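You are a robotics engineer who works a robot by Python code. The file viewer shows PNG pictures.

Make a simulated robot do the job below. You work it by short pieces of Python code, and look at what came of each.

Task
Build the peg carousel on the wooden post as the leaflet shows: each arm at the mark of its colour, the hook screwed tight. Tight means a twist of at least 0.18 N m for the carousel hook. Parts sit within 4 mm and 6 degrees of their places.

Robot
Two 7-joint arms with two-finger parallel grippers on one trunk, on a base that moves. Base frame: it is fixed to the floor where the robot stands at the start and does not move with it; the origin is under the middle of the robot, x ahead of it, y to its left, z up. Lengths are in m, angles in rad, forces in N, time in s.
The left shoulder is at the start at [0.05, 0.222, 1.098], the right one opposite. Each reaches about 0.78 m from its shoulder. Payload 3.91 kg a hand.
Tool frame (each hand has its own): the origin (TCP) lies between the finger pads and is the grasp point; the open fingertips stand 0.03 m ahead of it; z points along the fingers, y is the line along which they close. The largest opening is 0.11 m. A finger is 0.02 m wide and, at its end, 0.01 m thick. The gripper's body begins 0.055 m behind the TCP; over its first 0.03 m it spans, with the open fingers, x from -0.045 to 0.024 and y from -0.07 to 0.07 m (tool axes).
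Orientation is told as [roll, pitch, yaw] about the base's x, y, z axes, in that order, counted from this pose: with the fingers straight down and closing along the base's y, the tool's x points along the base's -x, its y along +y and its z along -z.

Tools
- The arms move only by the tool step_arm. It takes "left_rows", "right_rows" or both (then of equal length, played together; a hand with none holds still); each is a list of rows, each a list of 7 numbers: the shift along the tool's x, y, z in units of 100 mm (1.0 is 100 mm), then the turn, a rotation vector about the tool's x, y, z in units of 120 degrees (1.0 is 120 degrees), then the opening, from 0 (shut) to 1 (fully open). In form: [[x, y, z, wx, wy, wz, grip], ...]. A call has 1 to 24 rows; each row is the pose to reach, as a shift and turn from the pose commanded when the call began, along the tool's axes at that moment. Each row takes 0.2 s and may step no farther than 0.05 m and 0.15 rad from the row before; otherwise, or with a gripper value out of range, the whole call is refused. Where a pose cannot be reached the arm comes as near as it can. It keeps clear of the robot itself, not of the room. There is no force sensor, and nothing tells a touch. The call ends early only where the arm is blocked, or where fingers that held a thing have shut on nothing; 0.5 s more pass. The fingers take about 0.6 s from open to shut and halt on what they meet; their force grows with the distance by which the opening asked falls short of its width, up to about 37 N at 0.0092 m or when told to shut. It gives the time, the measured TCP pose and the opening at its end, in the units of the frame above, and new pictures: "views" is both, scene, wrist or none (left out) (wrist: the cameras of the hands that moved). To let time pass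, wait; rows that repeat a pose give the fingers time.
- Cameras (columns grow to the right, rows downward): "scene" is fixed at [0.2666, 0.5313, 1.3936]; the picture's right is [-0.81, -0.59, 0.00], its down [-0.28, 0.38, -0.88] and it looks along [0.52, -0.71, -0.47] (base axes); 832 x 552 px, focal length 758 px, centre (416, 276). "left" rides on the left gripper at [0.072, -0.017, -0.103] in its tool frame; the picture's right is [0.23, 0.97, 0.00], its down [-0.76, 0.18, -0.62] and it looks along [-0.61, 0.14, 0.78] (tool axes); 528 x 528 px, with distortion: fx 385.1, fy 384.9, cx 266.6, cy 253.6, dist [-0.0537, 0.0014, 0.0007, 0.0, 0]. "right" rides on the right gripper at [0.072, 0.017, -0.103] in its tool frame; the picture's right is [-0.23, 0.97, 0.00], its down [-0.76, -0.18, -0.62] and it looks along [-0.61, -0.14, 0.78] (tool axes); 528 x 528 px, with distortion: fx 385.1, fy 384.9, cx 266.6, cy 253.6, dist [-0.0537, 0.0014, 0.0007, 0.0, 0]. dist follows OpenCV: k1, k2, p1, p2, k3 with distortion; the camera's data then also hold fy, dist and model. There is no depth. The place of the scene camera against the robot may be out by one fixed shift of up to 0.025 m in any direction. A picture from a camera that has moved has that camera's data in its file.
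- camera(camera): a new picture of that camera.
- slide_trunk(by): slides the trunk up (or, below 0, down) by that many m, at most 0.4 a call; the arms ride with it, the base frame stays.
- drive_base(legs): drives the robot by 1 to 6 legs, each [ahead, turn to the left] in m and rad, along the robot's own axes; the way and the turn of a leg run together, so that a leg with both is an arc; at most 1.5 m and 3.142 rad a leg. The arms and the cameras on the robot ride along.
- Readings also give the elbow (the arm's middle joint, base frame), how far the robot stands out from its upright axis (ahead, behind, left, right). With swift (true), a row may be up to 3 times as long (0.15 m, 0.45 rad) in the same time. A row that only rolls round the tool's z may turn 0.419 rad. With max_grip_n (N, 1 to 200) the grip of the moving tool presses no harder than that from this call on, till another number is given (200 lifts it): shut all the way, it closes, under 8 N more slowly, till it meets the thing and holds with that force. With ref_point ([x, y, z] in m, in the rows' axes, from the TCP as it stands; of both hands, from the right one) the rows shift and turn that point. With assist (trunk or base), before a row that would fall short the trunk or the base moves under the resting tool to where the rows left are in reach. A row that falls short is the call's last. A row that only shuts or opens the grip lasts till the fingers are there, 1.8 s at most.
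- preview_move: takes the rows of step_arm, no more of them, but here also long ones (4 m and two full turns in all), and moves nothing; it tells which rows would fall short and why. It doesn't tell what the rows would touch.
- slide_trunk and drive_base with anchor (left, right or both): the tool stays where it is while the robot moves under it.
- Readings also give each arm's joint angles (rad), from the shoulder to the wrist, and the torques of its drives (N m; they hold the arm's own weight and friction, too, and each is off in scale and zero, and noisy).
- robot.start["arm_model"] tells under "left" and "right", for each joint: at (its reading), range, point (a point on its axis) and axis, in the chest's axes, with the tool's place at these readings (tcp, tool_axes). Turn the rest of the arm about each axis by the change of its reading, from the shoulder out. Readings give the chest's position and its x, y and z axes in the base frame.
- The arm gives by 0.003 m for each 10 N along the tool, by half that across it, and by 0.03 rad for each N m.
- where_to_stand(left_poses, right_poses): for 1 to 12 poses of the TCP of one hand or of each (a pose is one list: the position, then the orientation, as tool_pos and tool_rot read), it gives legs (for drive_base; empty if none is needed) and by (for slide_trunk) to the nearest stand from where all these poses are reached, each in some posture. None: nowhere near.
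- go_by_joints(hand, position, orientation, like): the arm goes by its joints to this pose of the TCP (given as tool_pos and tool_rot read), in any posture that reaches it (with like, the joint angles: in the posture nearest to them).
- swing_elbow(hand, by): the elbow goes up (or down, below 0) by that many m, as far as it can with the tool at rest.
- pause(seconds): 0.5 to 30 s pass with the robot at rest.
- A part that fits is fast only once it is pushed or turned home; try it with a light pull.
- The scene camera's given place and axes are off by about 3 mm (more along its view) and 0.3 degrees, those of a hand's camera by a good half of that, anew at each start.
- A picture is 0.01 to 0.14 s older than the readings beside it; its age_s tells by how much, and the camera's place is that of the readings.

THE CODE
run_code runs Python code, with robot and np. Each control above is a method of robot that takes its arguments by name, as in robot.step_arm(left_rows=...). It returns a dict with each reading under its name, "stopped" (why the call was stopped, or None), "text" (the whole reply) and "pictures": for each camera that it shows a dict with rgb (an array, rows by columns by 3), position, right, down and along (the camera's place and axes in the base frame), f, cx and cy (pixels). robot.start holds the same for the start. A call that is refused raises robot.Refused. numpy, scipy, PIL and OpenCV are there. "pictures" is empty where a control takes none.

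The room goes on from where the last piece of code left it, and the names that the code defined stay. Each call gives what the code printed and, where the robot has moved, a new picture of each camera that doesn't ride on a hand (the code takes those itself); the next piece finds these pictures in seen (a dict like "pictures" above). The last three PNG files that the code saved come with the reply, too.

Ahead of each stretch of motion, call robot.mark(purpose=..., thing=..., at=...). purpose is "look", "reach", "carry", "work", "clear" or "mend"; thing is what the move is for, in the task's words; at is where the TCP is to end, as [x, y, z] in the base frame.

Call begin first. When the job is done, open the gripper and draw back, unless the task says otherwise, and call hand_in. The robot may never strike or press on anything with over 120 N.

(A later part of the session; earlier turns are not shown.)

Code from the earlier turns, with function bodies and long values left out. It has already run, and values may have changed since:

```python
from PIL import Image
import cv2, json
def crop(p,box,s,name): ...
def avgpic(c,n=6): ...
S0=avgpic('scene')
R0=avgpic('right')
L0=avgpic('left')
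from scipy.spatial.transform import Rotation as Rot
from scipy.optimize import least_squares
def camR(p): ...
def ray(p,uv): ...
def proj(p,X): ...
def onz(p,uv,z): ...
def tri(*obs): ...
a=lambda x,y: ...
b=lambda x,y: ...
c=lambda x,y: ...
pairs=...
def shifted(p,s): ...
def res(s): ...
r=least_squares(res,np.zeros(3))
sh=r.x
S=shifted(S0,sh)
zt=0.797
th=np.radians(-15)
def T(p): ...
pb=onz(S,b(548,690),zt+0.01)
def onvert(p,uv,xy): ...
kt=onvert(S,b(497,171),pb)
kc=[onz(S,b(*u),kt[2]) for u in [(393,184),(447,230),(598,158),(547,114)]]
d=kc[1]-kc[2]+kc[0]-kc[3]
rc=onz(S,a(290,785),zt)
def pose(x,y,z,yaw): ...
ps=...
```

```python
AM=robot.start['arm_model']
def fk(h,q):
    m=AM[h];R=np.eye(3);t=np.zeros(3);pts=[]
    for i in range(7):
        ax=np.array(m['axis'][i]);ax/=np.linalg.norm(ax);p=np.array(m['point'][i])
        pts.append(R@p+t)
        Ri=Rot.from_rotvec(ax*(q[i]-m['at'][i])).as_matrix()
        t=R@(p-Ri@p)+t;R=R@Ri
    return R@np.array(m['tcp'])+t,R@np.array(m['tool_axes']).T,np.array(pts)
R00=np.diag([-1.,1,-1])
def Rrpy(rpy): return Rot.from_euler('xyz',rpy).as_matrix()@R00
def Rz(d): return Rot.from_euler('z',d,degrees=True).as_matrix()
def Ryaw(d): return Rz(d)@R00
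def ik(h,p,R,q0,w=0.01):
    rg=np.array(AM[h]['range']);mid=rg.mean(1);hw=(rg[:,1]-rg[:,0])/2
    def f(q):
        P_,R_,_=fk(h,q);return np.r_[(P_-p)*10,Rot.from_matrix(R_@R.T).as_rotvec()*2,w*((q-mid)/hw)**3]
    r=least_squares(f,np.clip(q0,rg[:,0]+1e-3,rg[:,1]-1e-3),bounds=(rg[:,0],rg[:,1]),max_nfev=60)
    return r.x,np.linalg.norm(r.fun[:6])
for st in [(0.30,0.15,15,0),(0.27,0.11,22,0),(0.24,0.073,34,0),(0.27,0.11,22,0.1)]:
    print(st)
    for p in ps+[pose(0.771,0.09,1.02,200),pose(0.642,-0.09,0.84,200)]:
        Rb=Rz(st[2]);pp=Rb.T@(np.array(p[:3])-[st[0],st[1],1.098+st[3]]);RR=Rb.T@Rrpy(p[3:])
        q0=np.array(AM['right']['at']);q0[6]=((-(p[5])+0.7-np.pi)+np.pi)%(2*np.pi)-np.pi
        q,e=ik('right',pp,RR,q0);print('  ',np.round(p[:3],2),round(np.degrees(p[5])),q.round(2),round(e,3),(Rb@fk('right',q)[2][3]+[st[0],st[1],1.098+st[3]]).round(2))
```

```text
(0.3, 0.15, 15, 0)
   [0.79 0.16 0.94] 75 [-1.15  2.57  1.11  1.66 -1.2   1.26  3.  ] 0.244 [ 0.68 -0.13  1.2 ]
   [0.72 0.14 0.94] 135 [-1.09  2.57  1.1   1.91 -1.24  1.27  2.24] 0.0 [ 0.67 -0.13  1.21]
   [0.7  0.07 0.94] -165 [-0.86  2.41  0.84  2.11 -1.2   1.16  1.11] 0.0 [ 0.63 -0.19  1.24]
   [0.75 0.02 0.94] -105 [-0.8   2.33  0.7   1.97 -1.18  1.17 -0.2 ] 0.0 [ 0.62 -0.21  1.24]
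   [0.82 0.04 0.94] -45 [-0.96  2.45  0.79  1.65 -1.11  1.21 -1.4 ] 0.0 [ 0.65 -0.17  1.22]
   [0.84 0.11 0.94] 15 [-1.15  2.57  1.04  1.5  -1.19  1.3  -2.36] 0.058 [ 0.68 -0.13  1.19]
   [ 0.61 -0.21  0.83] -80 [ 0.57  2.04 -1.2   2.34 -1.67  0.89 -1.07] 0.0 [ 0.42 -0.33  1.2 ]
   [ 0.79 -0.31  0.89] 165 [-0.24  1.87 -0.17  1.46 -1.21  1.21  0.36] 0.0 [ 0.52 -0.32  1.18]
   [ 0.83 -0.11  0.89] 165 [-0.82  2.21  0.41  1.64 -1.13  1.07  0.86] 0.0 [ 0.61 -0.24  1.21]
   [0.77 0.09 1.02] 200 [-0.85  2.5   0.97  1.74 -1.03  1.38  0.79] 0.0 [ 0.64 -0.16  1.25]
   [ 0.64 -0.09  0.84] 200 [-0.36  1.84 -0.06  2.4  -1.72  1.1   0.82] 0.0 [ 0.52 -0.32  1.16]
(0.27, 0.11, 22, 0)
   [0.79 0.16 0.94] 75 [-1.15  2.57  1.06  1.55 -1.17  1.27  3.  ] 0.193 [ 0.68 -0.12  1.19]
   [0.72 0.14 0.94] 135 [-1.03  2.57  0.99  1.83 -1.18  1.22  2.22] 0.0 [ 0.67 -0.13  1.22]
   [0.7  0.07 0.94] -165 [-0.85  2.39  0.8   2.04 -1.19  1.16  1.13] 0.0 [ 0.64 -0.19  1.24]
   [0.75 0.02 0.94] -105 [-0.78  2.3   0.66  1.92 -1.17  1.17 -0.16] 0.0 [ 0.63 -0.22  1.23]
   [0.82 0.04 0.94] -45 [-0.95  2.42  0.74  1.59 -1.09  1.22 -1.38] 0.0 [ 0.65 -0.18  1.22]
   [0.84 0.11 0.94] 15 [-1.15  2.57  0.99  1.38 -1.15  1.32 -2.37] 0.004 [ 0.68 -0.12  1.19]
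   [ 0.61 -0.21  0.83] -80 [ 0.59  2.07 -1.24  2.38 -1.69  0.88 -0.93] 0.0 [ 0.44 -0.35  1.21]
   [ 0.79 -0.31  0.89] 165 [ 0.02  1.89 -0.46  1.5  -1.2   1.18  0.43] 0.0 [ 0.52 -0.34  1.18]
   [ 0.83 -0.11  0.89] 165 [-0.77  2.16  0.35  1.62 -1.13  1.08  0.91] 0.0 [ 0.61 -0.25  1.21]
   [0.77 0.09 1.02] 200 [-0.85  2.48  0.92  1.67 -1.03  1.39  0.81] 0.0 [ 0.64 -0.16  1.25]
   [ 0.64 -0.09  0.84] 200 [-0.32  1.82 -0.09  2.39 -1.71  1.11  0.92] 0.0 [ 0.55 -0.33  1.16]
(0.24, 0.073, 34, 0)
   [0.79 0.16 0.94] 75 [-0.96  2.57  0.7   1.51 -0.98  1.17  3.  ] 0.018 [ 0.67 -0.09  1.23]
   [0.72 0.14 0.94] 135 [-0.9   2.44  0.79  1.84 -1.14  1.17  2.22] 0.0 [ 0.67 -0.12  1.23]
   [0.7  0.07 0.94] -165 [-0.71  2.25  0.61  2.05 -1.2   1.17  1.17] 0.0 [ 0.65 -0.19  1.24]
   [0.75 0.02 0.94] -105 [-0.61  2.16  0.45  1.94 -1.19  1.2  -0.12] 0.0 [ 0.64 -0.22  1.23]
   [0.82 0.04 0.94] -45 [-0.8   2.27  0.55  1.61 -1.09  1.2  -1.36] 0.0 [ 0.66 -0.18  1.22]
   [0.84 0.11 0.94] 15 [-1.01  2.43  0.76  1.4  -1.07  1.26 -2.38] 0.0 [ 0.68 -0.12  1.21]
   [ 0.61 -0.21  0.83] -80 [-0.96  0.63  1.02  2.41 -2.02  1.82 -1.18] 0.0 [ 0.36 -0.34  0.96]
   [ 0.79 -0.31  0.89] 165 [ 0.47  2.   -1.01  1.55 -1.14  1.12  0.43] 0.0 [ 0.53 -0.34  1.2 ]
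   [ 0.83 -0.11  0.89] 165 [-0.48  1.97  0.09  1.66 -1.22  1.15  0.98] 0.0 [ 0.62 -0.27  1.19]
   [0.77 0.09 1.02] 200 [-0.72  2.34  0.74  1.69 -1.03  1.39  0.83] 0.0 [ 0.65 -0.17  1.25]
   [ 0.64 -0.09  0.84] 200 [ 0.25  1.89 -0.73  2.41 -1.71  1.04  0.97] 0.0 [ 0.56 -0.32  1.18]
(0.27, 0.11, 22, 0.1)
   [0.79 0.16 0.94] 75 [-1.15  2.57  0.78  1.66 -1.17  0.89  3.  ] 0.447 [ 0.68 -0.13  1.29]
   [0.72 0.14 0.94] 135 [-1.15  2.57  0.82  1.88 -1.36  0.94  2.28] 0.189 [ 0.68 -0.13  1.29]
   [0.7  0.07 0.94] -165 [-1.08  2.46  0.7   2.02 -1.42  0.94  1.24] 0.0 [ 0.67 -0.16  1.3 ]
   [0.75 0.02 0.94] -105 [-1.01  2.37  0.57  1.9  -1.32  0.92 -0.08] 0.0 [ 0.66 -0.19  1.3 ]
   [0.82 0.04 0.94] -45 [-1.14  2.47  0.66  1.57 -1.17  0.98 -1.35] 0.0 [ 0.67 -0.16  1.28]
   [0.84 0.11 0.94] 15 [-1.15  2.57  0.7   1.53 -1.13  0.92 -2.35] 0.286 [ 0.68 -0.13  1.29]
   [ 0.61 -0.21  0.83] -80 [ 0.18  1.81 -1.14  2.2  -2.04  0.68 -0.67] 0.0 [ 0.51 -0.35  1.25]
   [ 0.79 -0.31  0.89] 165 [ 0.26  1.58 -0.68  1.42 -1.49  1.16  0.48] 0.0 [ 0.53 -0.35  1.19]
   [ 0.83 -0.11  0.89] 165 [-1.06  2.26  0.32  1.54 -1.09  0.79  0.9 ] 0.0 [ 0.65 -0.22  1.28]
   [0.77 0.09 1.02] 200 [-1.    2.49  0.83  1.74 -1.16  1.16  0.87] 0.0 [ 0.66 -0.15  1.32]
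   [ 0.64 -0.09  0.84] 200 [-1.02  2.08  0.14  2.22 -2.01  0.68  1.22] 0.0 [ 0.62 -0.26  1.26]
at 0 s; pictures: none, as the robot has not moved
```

```python
def ike(h,p,R,q0,ez):
    rg=np.array(AM[h]['range'])
    def f(q):
        P_,R_,pts=fk(h,q);return np.r_[(P_-p)*10,Rot.from_matrix(R_@R.T).as_rotvec()*2,(pts[3][2]-ez)*1]
    r=least_squares(f,np.clip(q0,rg[:,0]+1e-3,rg[:,1]-1e-3),bounds=(rg[:,0],rg[:,1]),max_nfev=60)
    return r.x,np.linalg.norm(r.fun[:6])
for st in [(0.30,0.15,15,0),(0.27,0.10,20,0),(0.30,0.10,0,0)]:
    print(st)
    for p in ps+[pose(0.771,0.09,1.02,200),pose(0.642,-0.09,0.84,200)]:
        Rb=Rz(st[2]);pp=Rb.T@(np.array(p[:3])-[st[0],st[1],1.098+st[3]]);RR=Rb.T@Rrpy(p[3:])
        q0=np.array([1.7,0.6,-1.7,1.8,-1.4,1.5,0]);q0[6]=((-(p[5])+0.7-np.pi)+np.pi)%(2*np.pi)-np.pi
        q,e=ike('right',pp,RR,q0,0.0);print('  ',np.round(p[:3],2),round(np.degrees(p[5])),q.round(2),round(e,3),(Rb@fk('right',q)[2][3]+[st[0],st[1],1.098+st[3]]).round(2))
```

```text
(0.3, 0.15, 15, 0)
   [0.79 0.16 0.94] 75 [ 2.06  0.42 -2.18  1.58 -1.08  1.22  3.  ] 0.046 [ 0.68 -0.09  1.22]
   [0.72 0.14 0.94] 135 [ 1.56  0.65 -1.45  1.91 -1.54  1.68  2.31] 0.0 [ 0.69 -0.15  1.1 ]
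   [0.7  0.07 0.94] -165 [ 1.56  0.89 -1.44  2.11 -1.52  1.68  1.22] 0.0 [ 0.66 -0.21  1.1 ]
   [0.75 0.02 0.94] -105 [ 1.56  1.01 -1.44  1.97 -1.53  1.68 -0.08] 0.0 [ 0.64 -0.24  1.1 ]
   [0.82 0.04 0.94] -45 [ 1.56  0.85 -1.45  1.65 -1.57  1.68 -1.29] 0.0 [ 0.66 -0.2   1.1 ]
   [0.84 0.11 0.94] 15 [ 1.56  0.62 -1.45  1.46 -1.59  1.68 -2.3 ] 0.0 [ 0.69 -0.14  1.1 ]
   [ 0.61 -0.21  0.83] -80 [ 1.52  2.03 -1.87  2.34 -1.8   1.31 -1.14] 0.0 [ 0.37 -0.35  1.1 ]
   [ 0.79 -0.31  0.89] 165 [ 2.5   1.57 -2.57  1.46 -1.56  1.51  0.41] 0.0 [ 0.5  -0.33  1.1 ]
   [ 0.83 -0.11  0.89] 165 [ 1.58  1.2  -1.64  1.64 -1.57  1.51  0.96] 0.0 [ 0.6  -0.28  1.1 ]
   [0.77 0.09 1.02] 200 [ 1.54  0.7  -1.15  1.74 -1.53  1.97  0.96] 0.0 [ 0.68 -0.16  1.1 ]
   [ 0.64 -0.09  0.84] 200 [-0.29  1.59 -0.02  2.4  -1.79  1.35  0.77] 0.0 [ 0.5  -0.33  1.1 ]
(0.27, 0.1, 20, 0)
   [0.79 0.16 0.94] 75 [ 1.99  0.39 -2.13  1.41 -1.1   1.29  3.  ] 0.041 [ 0.67 -0.09  1.2 ]
   [0.72 0.14 0.94] 135 [ 1.56  0.6  -1.45  1.77 -1.56  1.68  2.3 ] 0.0 [ 0.69 -0.15  1.1 ]
   [0.7  0.07 0.94] -165 [ 1.56  0.83 -1.45  1.99 -1.53  1.68  1.25] 0.0 [ 0.67 -0.21  1.1 ]
   [0.75 0.02 0.94] -105 [ 1.56  0.96 -1.45  1.88 -1.54  1.68 -0.04] 0.0 [ 0.65 -0.25  1.1 ]
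   [0.82 0.04 0.94] -45 [ 1.56  0.8  -1.45  1.54 -1.58  1.68 -1.27] 0.0 [ 0.67 -0.2   1.1 ]
   [0.84 0.11 0.94] 15 [ 1.56  0.57 -1.45  1.31 -1.61  1.68 -2.32] 0.0 [ 0.69 -0.14  1.1 ]
   [ 0.61 -0.21  0.83] -80 [ 1.51  1.97 -1.87  2.38 -1.82  1.31 -0.95] 0.0 [ 0.4  -0.39  1.1 ]
   [ 0.79 -0.31  0.89] 165 [ 1.37  1.59 -1.43  1.51 -1.56  1.51  0.53] 0.0 [ 0.51 -0.37  1.1 ]
   [ 0.83 -0.11  0.89] 165 [ 1.58  1.17 -1.64  1.59 -1.57  1.51  1.03] 0.0 [ 0.61 -0.3   1.1 ]
   [0.77 0.09 1.02] 200 [ 1.54  0.65 -1.15  1.61 -1.58  1.97  0.96] 0.0 [ 0.68 -0.16  1.1 ]
   [ 0.64 -0.09  0.84] 200 [ 1.77  1.47 -2.07  2.37 -1.78  1.35  0.92] 0.0 [ 0.54 -0.35  1.1 ]
(0.3, 0.1, 0, 0)
   [0.79 0.16 0.94] 75 [ 1.56 -0.04 -1.44  1.09 -1.64  1.69  2.95] 0.0 [ 0.65 -0.09  1.1 ]
   [0.72 0.14 0.94] 135 [ 1.56  0.12 -1.46  1.5  -1.59  1.68  2.17] 0.0 [ 0.65 -0.14  1.1 ]
   [0.7  0.07 0.94] -165 [ 1.56  0.36 -1.46  1.76 -1.56  1.68  1.14] 0.0 [ 0.64 -0.21  1.1 ]
   [0.75 0.02 0.94] -105 [ 1.56  0.46 -1.46  1.64 -1.57  1.68 -0.13] 0.0 [ 0.63 -0.24  1.1 ]
   [0.82 0.04 0.94] -45 [ 1.56  0.28 -1.44  1.25 -1.62  1.69 -1.39] 0.0 [ 0.64 -0.18  1.1 ]
   [0.84 0.11 0.94] 15 [ 1.56  0.01 -1.42  0.93 -1.67  1.69 -2.49] 0.0 [ 0.65 -0.11  1.1 ]
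   [ 0.61 -0.21  0.83] -80 [ 1.7   1.4  -2.02  2.28 -1.77  1.31 -0.84] 0.0 [ 0.42 -0.41  1.1 ]
   [ 0.79 -0.31  0.89] 165 [ 1.58  1.07 -1.65  1.37 -1.55  1.51  0.56] 0.0 [ 0.51 -0.37  1.1 ]
   [ 0.83 -0.11  0.89] 165 [ 1.58  0.64 -1.64  1.36 -1.55  1.51  0.98] 0.0 [ 0.6  -0.28  1.1 ]
   [0.77 0.09 1.02] 200 [ 1.54  0.14 -1.14  1.34 -1.71  1.98  0.81] 0.0 [ 0.65 -0.15  1.1 ]
   [ 0.64 -0.09  0.84] 200 [ 1.6   0.94 -1.87  2.2  -1.72  1.34  0.92] 0.0 [ 0.54 -0.35  1.1 ]
at 0 s; pictures: none, as the robot has not moved
```

```python
from scipy.interpolate import PchipInterpolator
last=dict(robot.start)
CMD={}
def meas(h='right',r=None):
    r=r or last
    return np.array(r[h+'_tool_pos'],float),Rrpy(r[h+'_tool_rot'])
def sync(h): CMD[h]=meas(h)
GR={'left':1.0,'right':1.0}
sync('left');sync('right')
def mkrows(h,poses):
    p0,R0_=CMD[h]
    return [list(map(float,np.r_[R0_.T@(p-p0)/0.1,Rot.from_matrix(R0_.T@R).as_rotvec()/np.radians(120),np.clip(g,0,1)])) for p,R,g in poses]
def yawof(R): 
    M=R@R00; return np.degrees(np.arctan2(M[1,0],M[0,0]))
def plan(h,wps,step=0.04,astep=0.135,nmin=2,ease=True):
    """wps: (pos, turn about base z from now in deg, grip); smooth path through them"""
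    p0,R0_=CMD[h]
    X=np.array([np.r_[p0,0,GR[h]]]+[np.r_[p,y,g] for p,y,g in wps])
    cost=lambda D:np.maximum(np.maximum(np.linalg.norm(D[:,:3],axis=1)/step,np.radians(np.abs(D[:,3]))/astep),1e-6)
    s=np.r_[0,np.cumsum(cost(np.diff(X,axis=0)))]
    f=PchipInterpolator(s,X);u=np.linspace(0,s[-1],600);Y=f(u);cs=np.r_[0,np.cumsum(cost(np.diff(Y,axis=0)))]
    n=max(nmin,int(np.ceil(cs[-1]+(1 if ease else 0))))
    w=np.ones(n)
    if ease and n>2: w[0]=0.55;w[-1]=0.45
    tt=np.cumsum(w)/w.sum()*cs[-1];Z=f(np.interp(tt,cs,u))
    return [(z[:3],Rz(z[3])@R0_,z[4]) for z in Z]
def show(r,h='right'):
    print('t',r['time_s'],'stopped',r['stopped'],'| pos',r[h+'_tool_pos'],'rot',r[h+'_tool_rot'],'open',r[h+'_opening'],'\n   q',r[h+'_joint angles'],'tau',r[h+'_joint torques'],'elbow',r[h+'_elbow'],'chest',r['chest position'])
    if h in CMD: 
        p,R=meas(h,r);print('   meas-cmd mm',((p-CMD[h][0])*1000).round(2),'deg',np.degrees(Rot.from_matrix(R@CMD[h][1].T).as_rotvec()).round(2))
LOG=[]
def run(h,poses,**kw):
    global last
    for i in range(0,len(poses),24):
        ch=poses[i:i+24]
        r=robot.step_arm(**{h+'_rows':mkrows(h,ch)},**kw);last=r
        CMD[h]=(np.array(ch[-1][0]),ch[-1][1]);GR[h]=ch[-1][2]
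        LOG.append((h,CMD[h],{k:v for k,v in r.items() if k!='pictures'}))
        if r['stopped']: print(r['text']);break
    show(r,h);return r
def prev(h,poses):
    if len(poses)>24: poses=[poses[i] for i in np.linspace(0,len(poses)-1,24).round().astype(int)]
    r=robot.preview_move(**{h+'_rows':mkrows(h,poses)});print(len(poses),r['text']);return r
pl=plan('left',[([0.33,0.19,0.90],10,1),([0.21,0.26,0.68],20,1)],step=0.048)
r=prev('left',pl);print(r.keys())
```

```text
12 every row is in reach
dict_keys(['stopped', 'text', 'every row is in reach', 'pictures'])
at 0 s; pictures: scene
```

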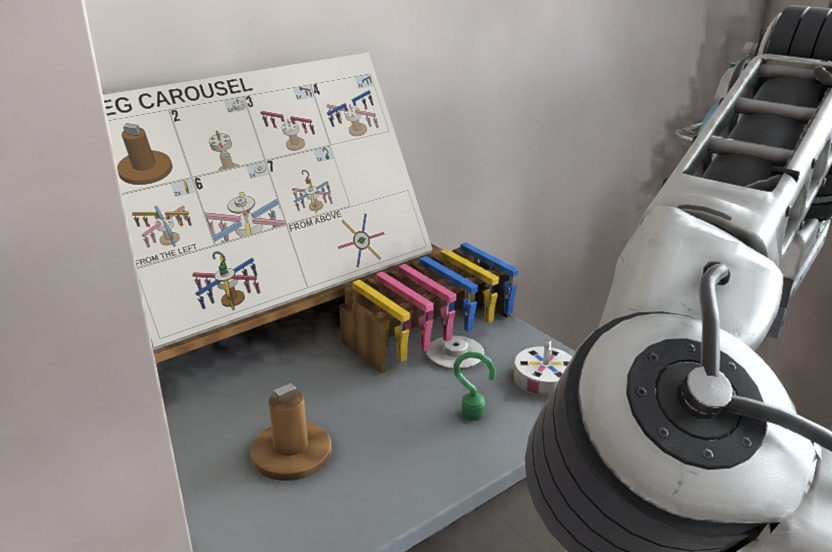

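```python
robot.mark(purpose='clear',thing='left arm, out of the way of the post and the wall',at=[0.21,0.26,0.68])
r=run('left',pl,views='wrist');print(r['text'])
Image.fromarray(r['pictures']['left']['rgb']).save('a.png')
```

```text
t 3.0 stopped None | pos [0.2088, 0.2607, 0.6795] rot [0.001, 0.0, 0.353] open 0.1099 
   q [0.97, 1.222, -1.972, 2.283, 0.688, -1.063, 1.703] tau [4.41, 3.71, 1.67, 3.12, 0.27, -0.07, 0.0] elbow [0.1432, 0.4978, 1.0246] chest [-0.0014, 0.0005, 1.0977]
   meas-cmd mm [-1.2  0.7 -0.5] deg [0.   0.   0.11]
time_s: 3.0
left_tool_pos: [0.2088, 0.2607, 0.6795]
left_tool_rot: [0.001, 0.0, 0.353]
left_opening: 0.1099
left_joint angles: [0.97, 1.222, -1.972, 2.283, 0.688, -1.063, 1.703]
left_joint torques: [4.41, 3.71, 1.67, 3.12, 0.27, -0.07, 0.0]
left_elbow: [0.1432, 0.4978, 1.0246]
right_tool_pos: [0.3588, -0.2961, 1.1401]
right_tool_rot: [0.002, 0.0, 0.001]
right_opening: 0.11
right_joint angles: [-0.192, 2.313, 0.555, 1.812, -0.798, 1.625, -2.592]
right_joint torques: [6.65, 6.07, 4.4, -4.03, 0.0, 0.04, 0.0]
right_elbow: [0.1068, -0.4348, 1.2977]
left joints allow a turn about the tool's z of: [4.887, -1.396]
trunk travel left (down, up): [-0.34, 0.143]
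robot x, y, heading: [-0.0012, 0.0045, -0.002]
stands out: [0.405, 0.293, 0.561, 0.509]
chest position: [-0.0014, 0.0005, 1.0977]
chest axes: [[1.0, 0.0, 0.0], [0.0, 1.0, 0.0], [0.0, 0.0, 1.0]]
at 3 s; pictures: scene, a.png
```

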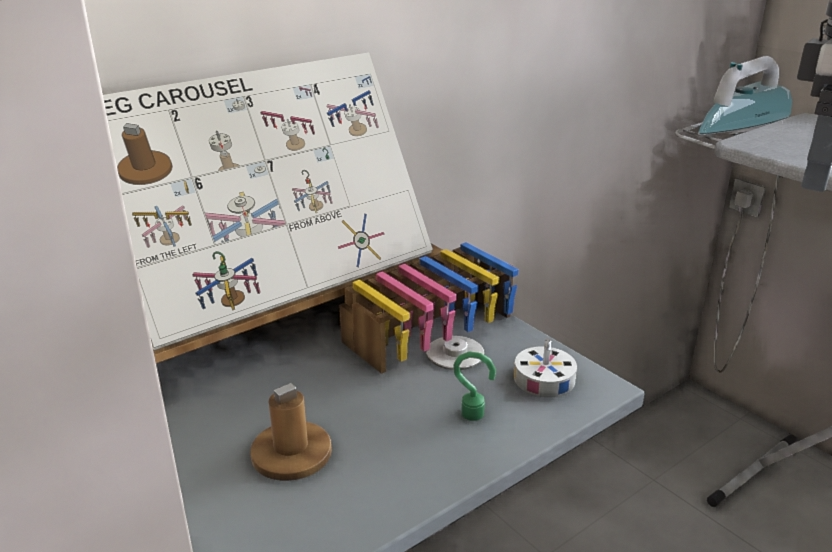

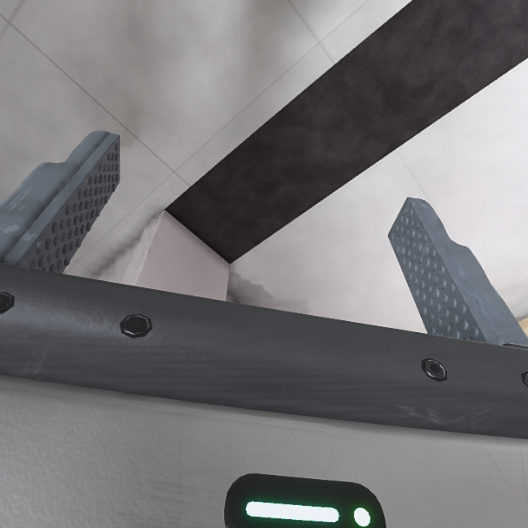

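```python
L1=r['pictures']['left'];print([T(onz(L1,u,0)) for u in [(165,210),(230,263),(415,0),(528,55)]])
S1=shifted(avgpic('scene',3),sh)
robot.mark(purpose='clear',thing='left elbow, in from the doorway',at=[0.21,0.26,0.68])
r=robot.swing_elbow(hand='left',by=-0.15);last=r;print(r['text'])
```

```text
[array([0.5868, 0.4555, 0.    ]), array([ 0.5876,  0.6758, -0.    ]), array([-0.0744,  0.467 ,  0.    ]), array([-0.1972,  0.6876,  0.    ])]
time_s: 6.0
left_tool_pos: [0.209, 0.2608, 0.6798]
left_tool_rot: [0.001, 0.0, 0.352]
left_opening: 0.1099
left_joint angles: [-0.49, 0.625, -0.171, 2.281, 0.445, -1.623, 0.86]
left_joint torques: [1.11, 3.95, 1.32, 4.01, 0.06, -0.05, 0.07]
left_elbow: [-0.0444, 0.3921, 0.875]
right_tool_pos: [0.3589, -0.296, 1.1401]
right_tool_rot: [0.002, 0.0, 0.001]
right_opening: 0.11
right_joint angles: [-0.192, 2.313, 0.553, 1.813, -0.799, 1.623, -2.592]
right_joint torques: [6.66, 5.73, 4.35, -3.89, -0.04, 0.0, 0.0]
right_elbow: [0.1051, -0.4358, 1.2998]
trunk travel left (down, up): [-0.34, 0.143]
robot x, y, heading: [-0.0012, 0.0045, -0.002]
stands out: [0.405, 0.293, 0.464, 0.509]
chest position: [-0.0013, 0.0006, 1.0982]
chest axes: [[1.0, 0.0, -0.0001], [0.0, 1.0, -0.0001], [0.0001, 0.0001, 1.0]]
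at 6 s; pictures: scene
```

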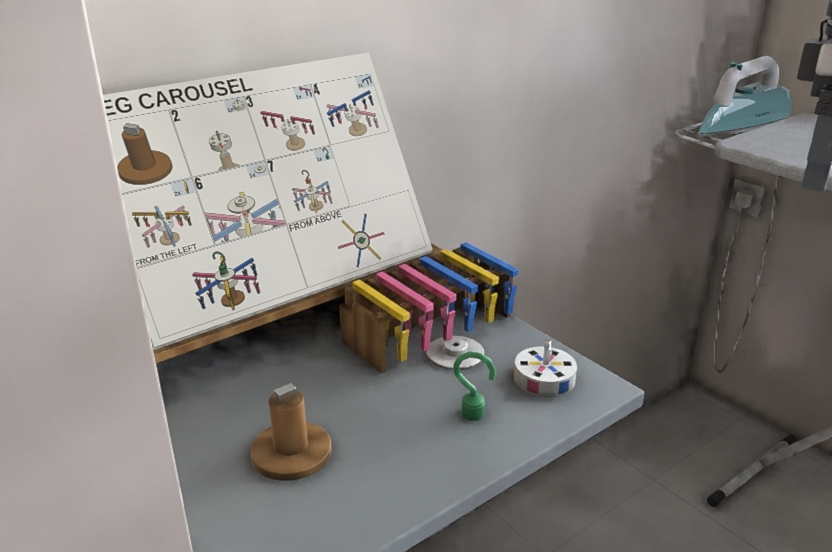

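```python
robot.mark(purpose='reach',thing='hub (drive up to the table)',at=[0.667,-0.138,1.14])
r=robot.drive_base(legs=[[0,0.42],[0.31,0]]);last=r;print(r['text'])
R1=avgpic('right',3);crop(R1,(0,0,528,528),2,'a.png')
```

```text
time_s: 9.2
left_tool_pos: [0.3711, 0.4487, 0.6801]
left_tool_rot: [0.004, 0.005, 0.765]
left_opening: 0.1099
left_joint angles: [-0.487, 0.627, -0.175, 2.283, 0.445, -1.625, 0.864]
left_joint torques: [0.98, 3.42, 0.93, 4.19, 0.15, -0.04, 0.06]
left_elbow: [0.0863, 0.4697, 0.8769]
right_tool_pos: [0.7337, -0.0002, 1.1391]
right_tool_rot: [-0.001, 0.003, 0.417]
right_opening: 0.11
right_joint angles: [-0.194, 2.314, 0.555, 1.813, -0.798, 1.623, -2.592]
right_joint torques: [7.01, 6.09, 4.52, -4.04, 0.0, 0.11, 0.01]
right_elbow: [0.5554, -0.2271, 1.2995]
trunk travel left (down, up): [-0.34, 0.142]
robot x, y, heading: [0.2865, 0.1246, 0.412]
stands out: [0.407, 0.293, 0.464, 0.509]
chest position: [0.2855, 0.1257, 1.097]
chest axes: [[0.9151, 0.4032, -0.0015], [-0.4032, 0.9151, 0.0001], [0.0014, 0.0005, 1.0]]
at 9 s; pictures: scene, a.png
```

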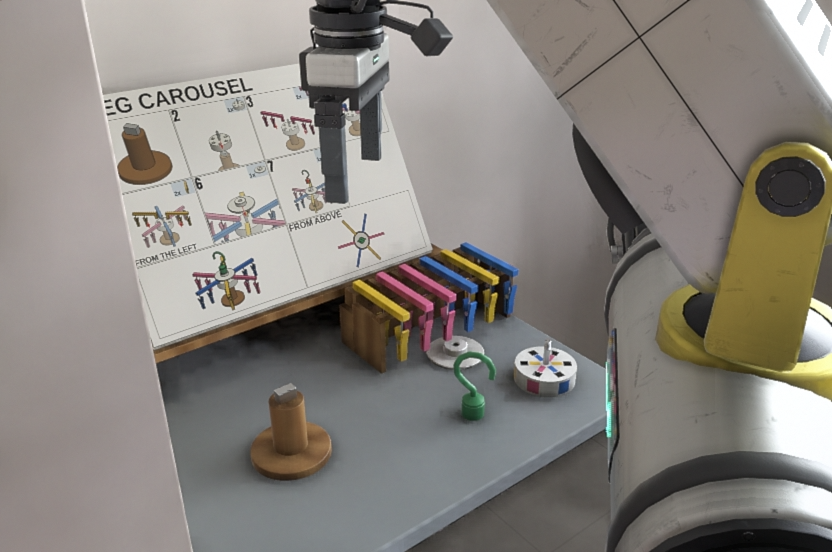

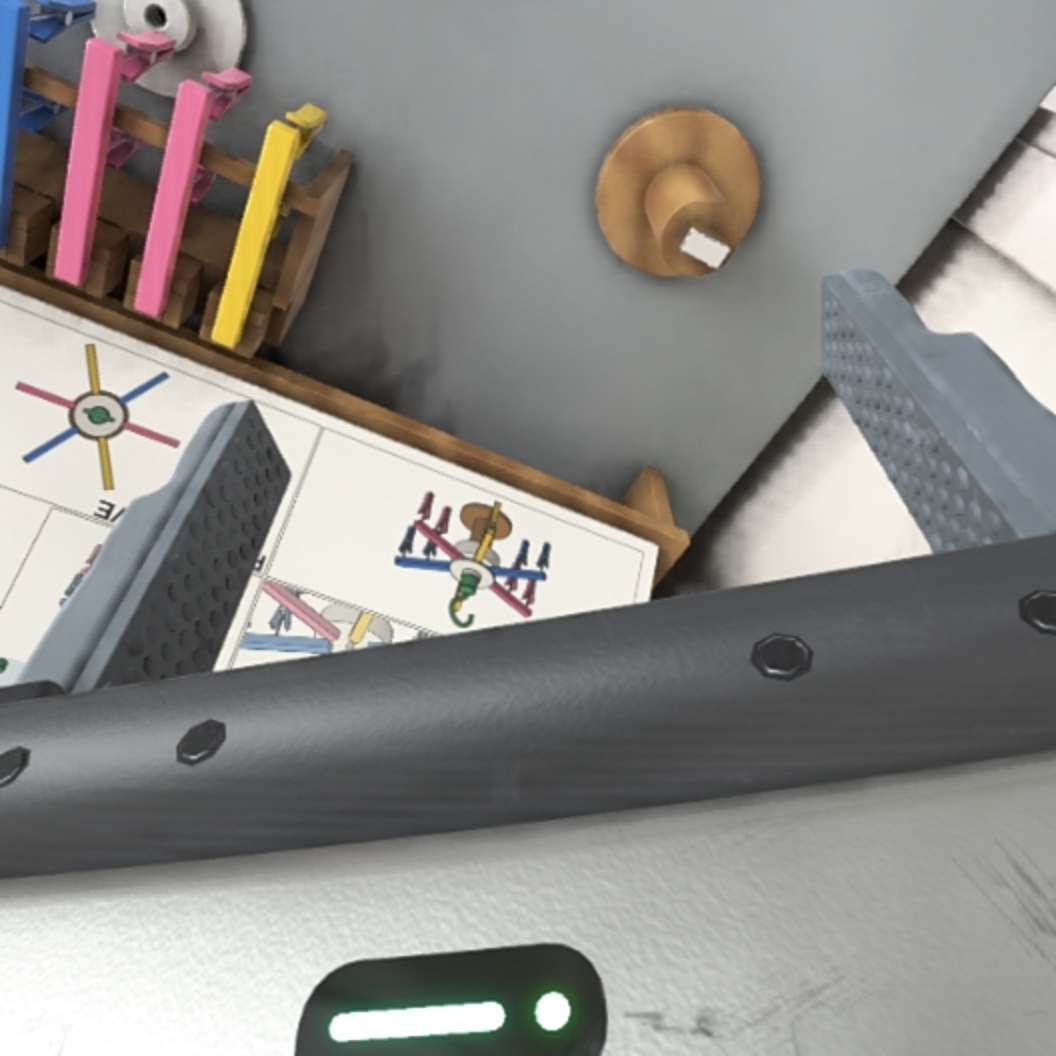

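```python
S2=shifted(avgpic('scene',3),sh); st1=dict(last)
r=robot.drive_base(legs=[[0,-0.32]]);last=r;print(r['text'])
R2=avgpic('right',3);crop(R2,(0,0,528,528),2,'a.png');S3=shifted(avgpic('scene',3),sh);st2=dict(last)
crop(R1,(290,45,390,145),12,'b.png')
```

```text
time_s: 10.8
left_tool_pos: [0.4681, 0.4056, 0.6798]
left_tool_rot: [0.001, 0.003, 0.448]
left_opening: 0.1099
left_joint angles: [-0.487, 0.627, -0.175, 2.281, 0.445, -1.623, 0.864]
left_joint torques: [0.43, 3.45, 1.48, 4.23, 0.11, 0.09, 0.0]
left_elbow: [0.2009, 0.5141, 0.8748]
right_tool_pos: [0.6694, -0.1332, 1.14]
right_tool_rot: [0.0, 0.0, 0.098]
right_opening: 0.11
right_joint angles: [-0.192, 2.314, 0.557, 1.815, -0.798, 1.623, -2.59]
right_joint torques: [6.21, 6.28, 4.42, -4.21, -0.01, 0.04, 0.01]
right_elbow: [0.4334, -0.2943, 1.2984]
trunk travel left (down, up): [-0.34, 0.142]
robot x, y, heading: [0.2851, 0.1273, 0.099]
stands out: [0.405, 0.293, 0.464, 0.509]
chest position: [0.2846, 0.1271, 1.0988]
chest axes: [[0.9954, 0.0959, 0.0], [-0.0959, 0.9954, -0.0001], [0.0, 0.0001, 1.0]]
at 11 s; pictures: scene, a.png, b.png
```

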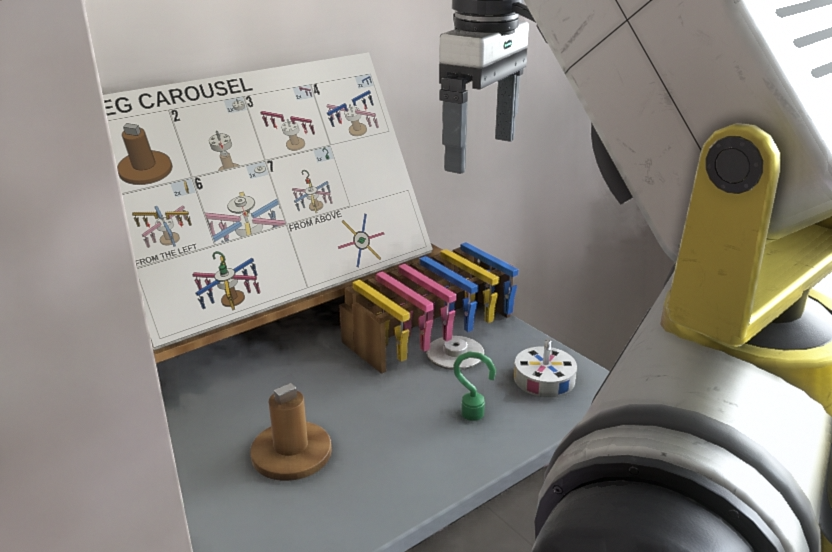

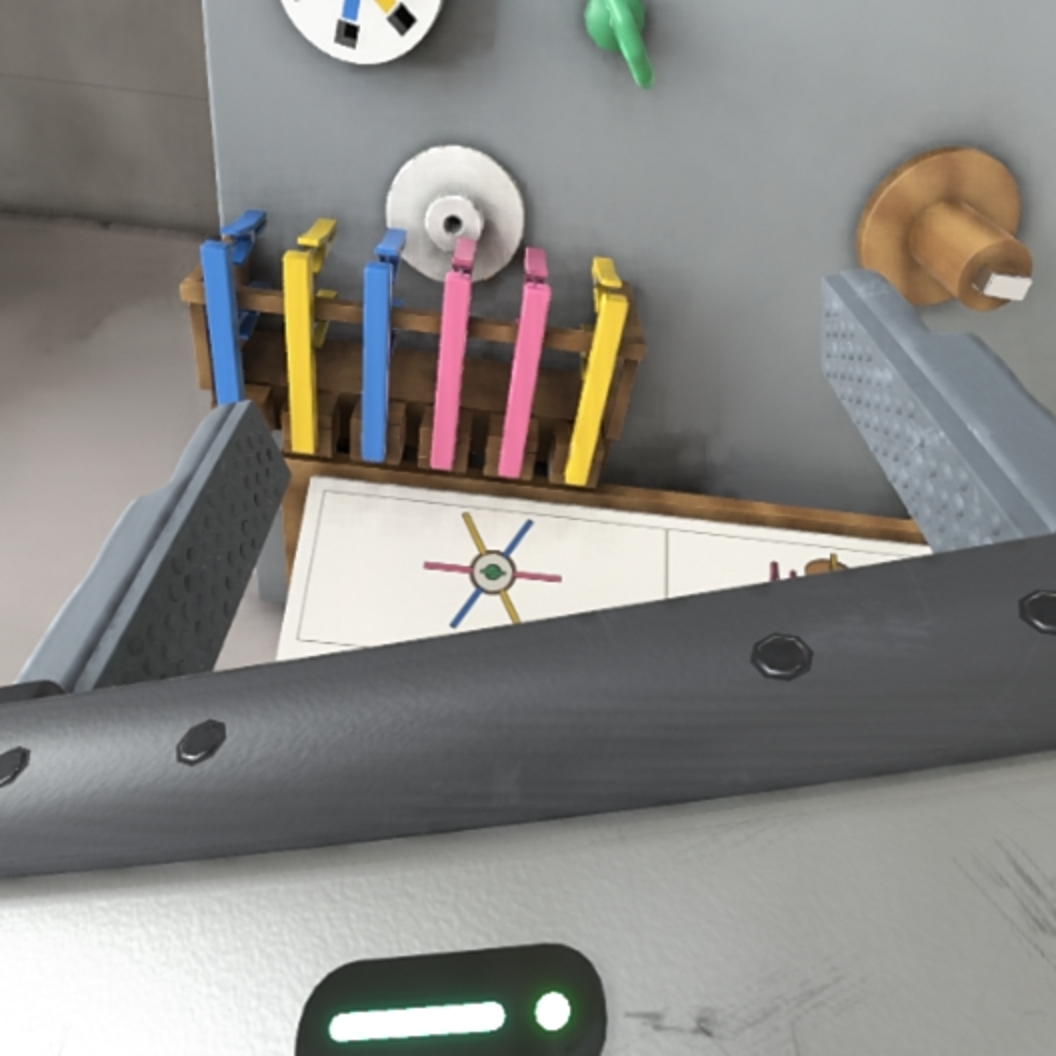

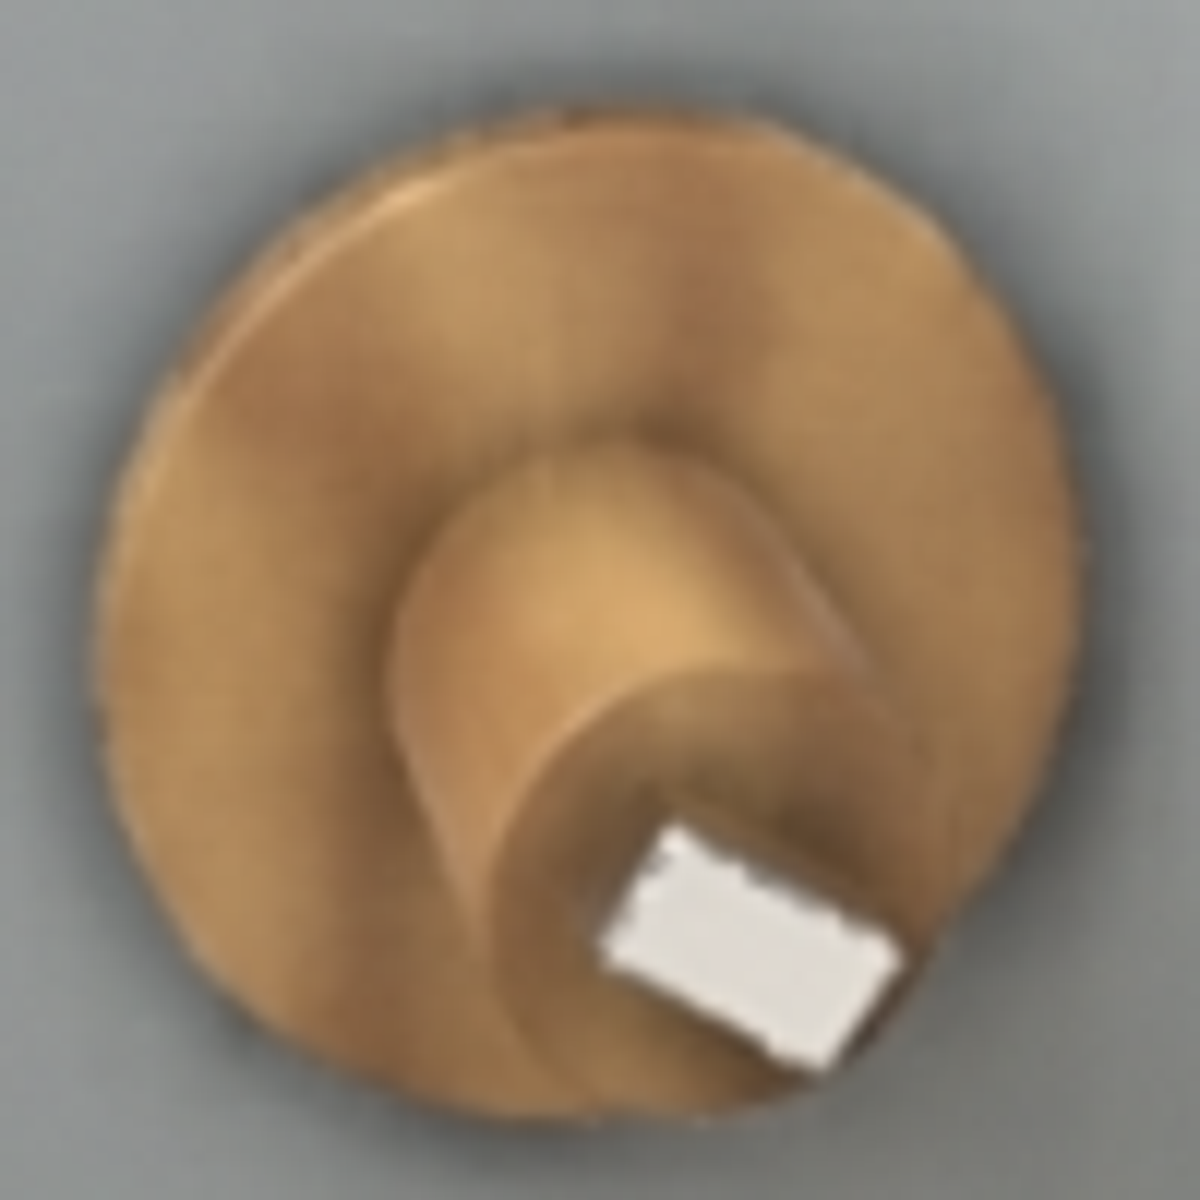

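```python
crop(R2,(420,60,528,168),11,'a.png')
crop(R2,(85,65,335,255),6,'b.png')
crop(R1,(0,0,190,190),7,'c.png')
```

```text
at 11 s; pictures: a.png, b.png, c.png
```

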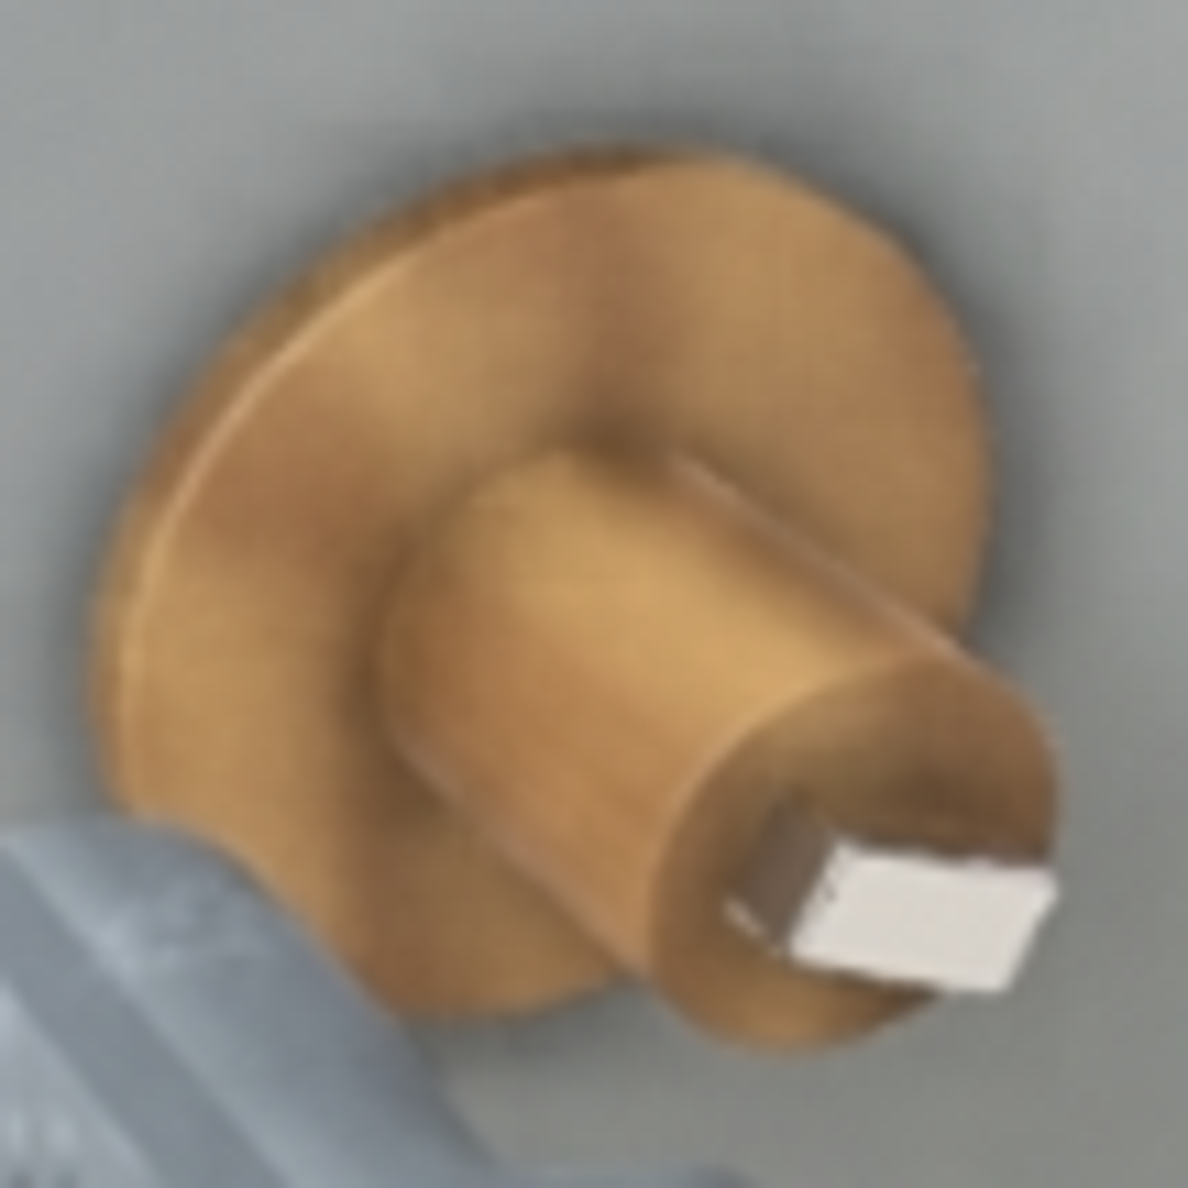

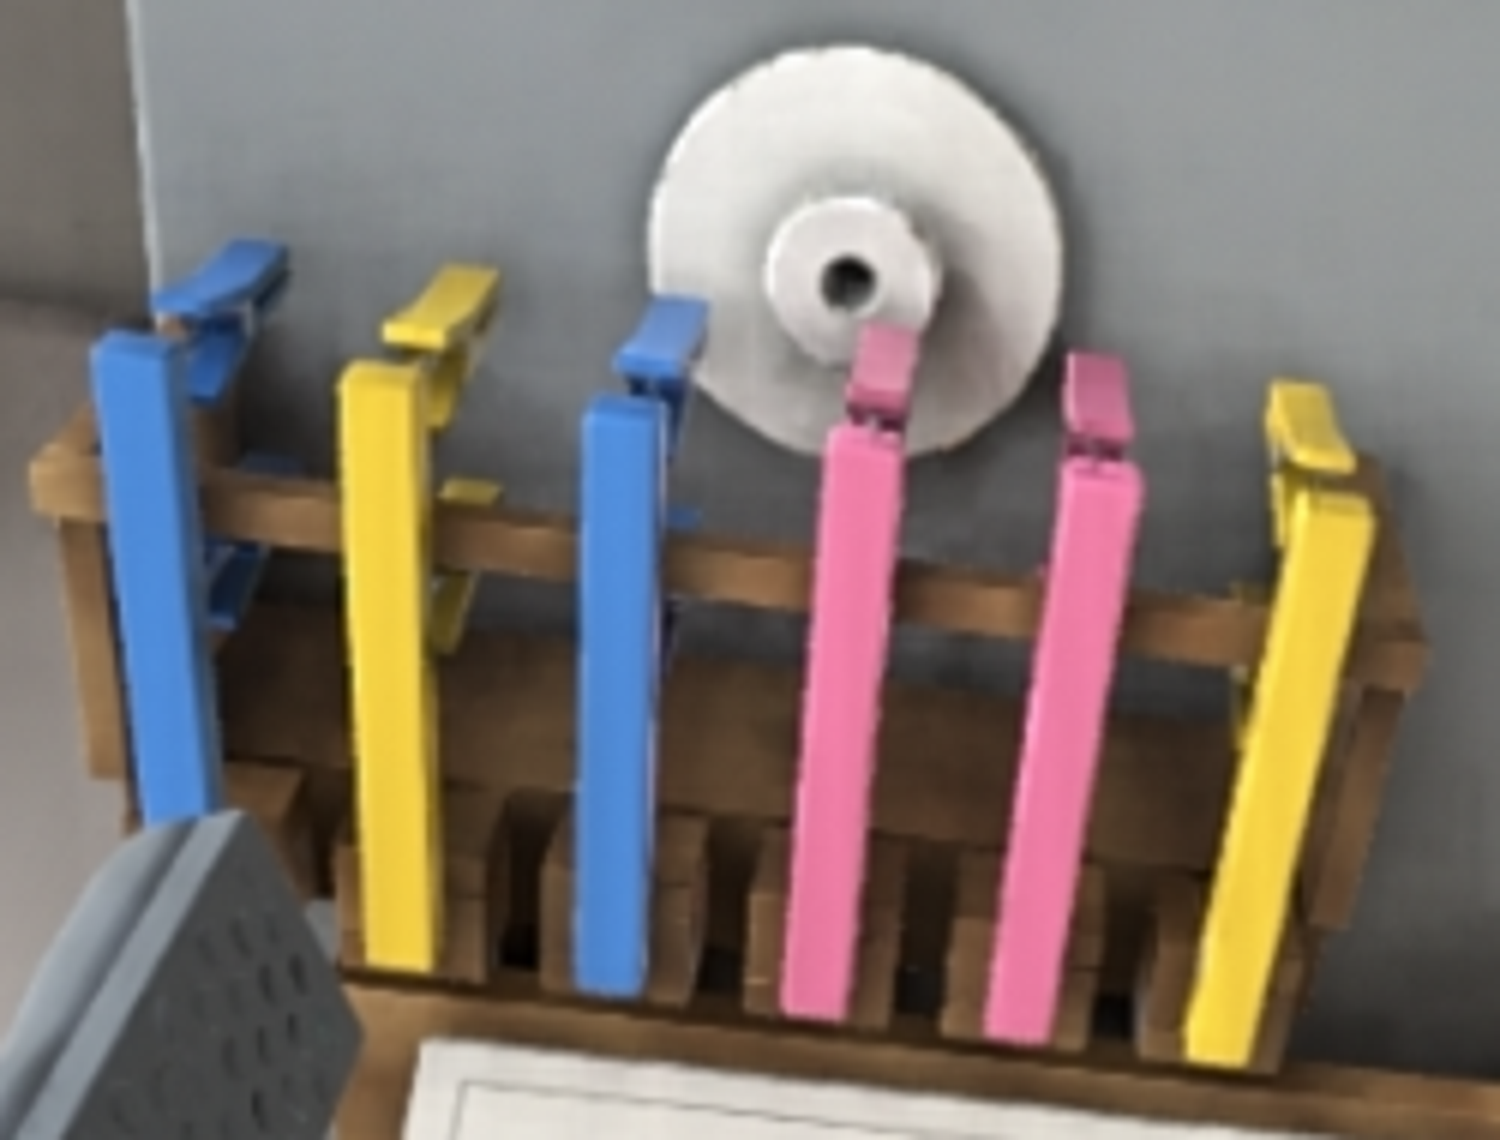

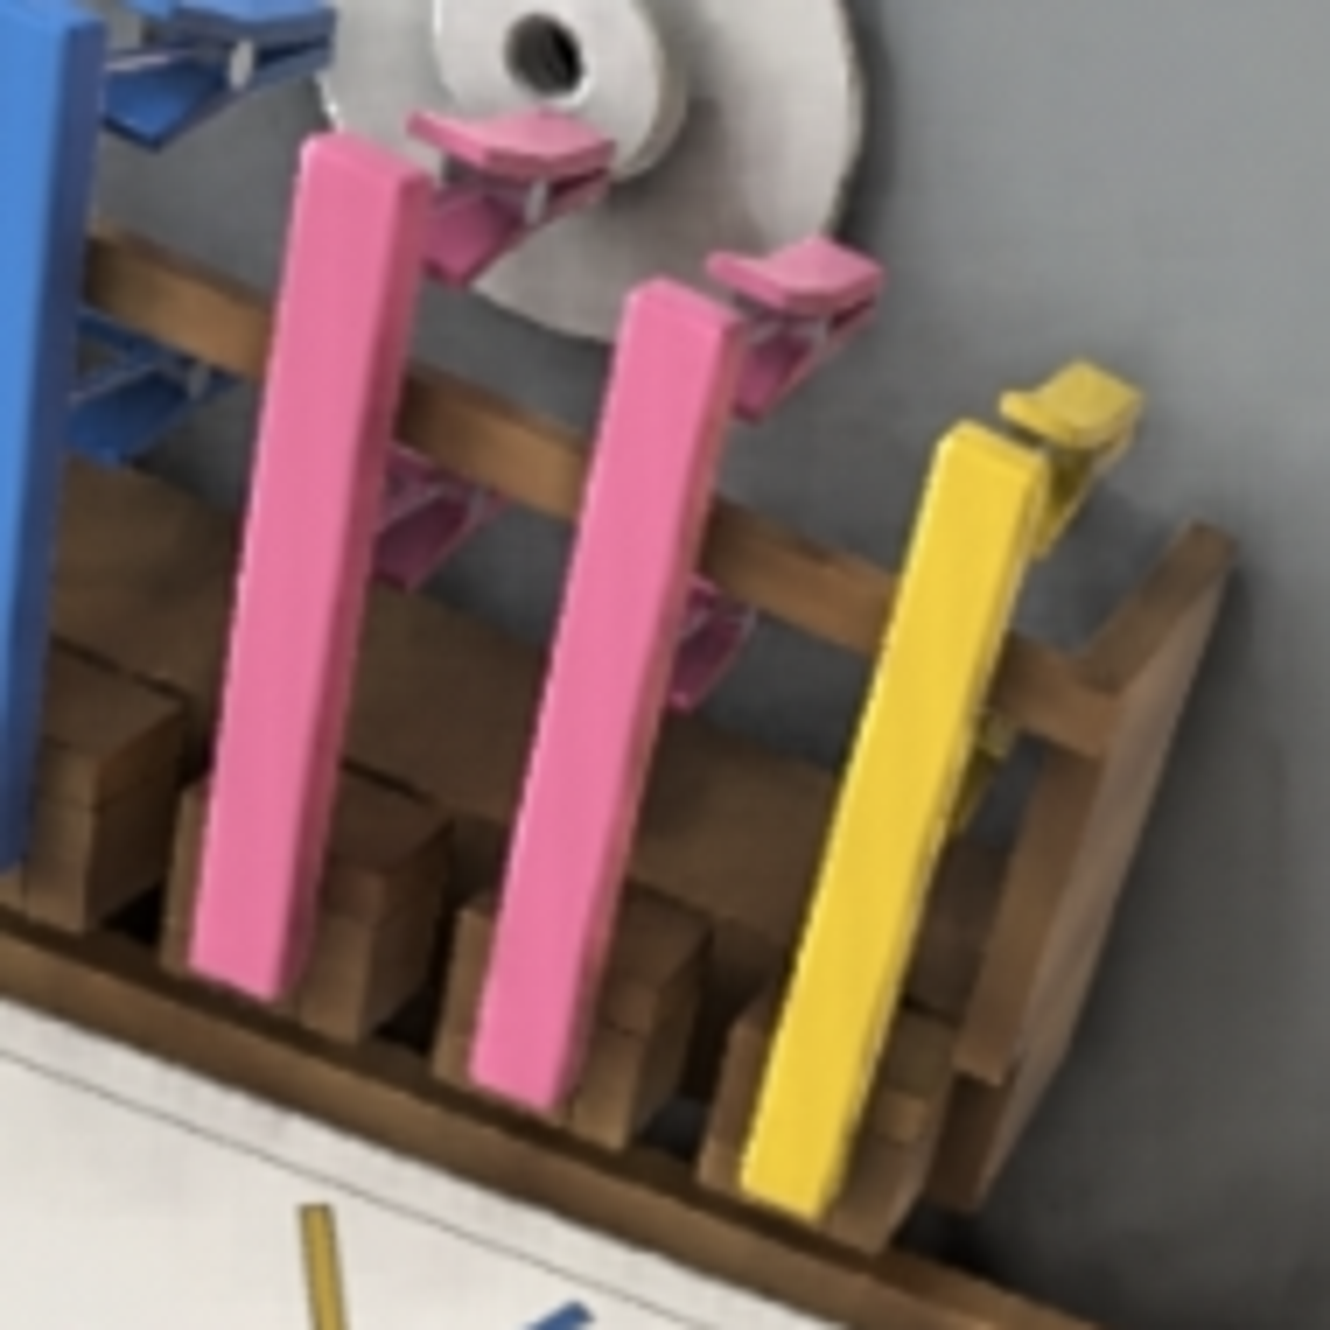

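```python
crop(R2,(130,0,340,50),7,'a.png')
crop(S1,(420,325,590,430),9,'b.png')
crop(S2,(280,0,470,220),6,'c.png')
```

```text
at 11 s; pictures: a.png, b.png, c.png
```

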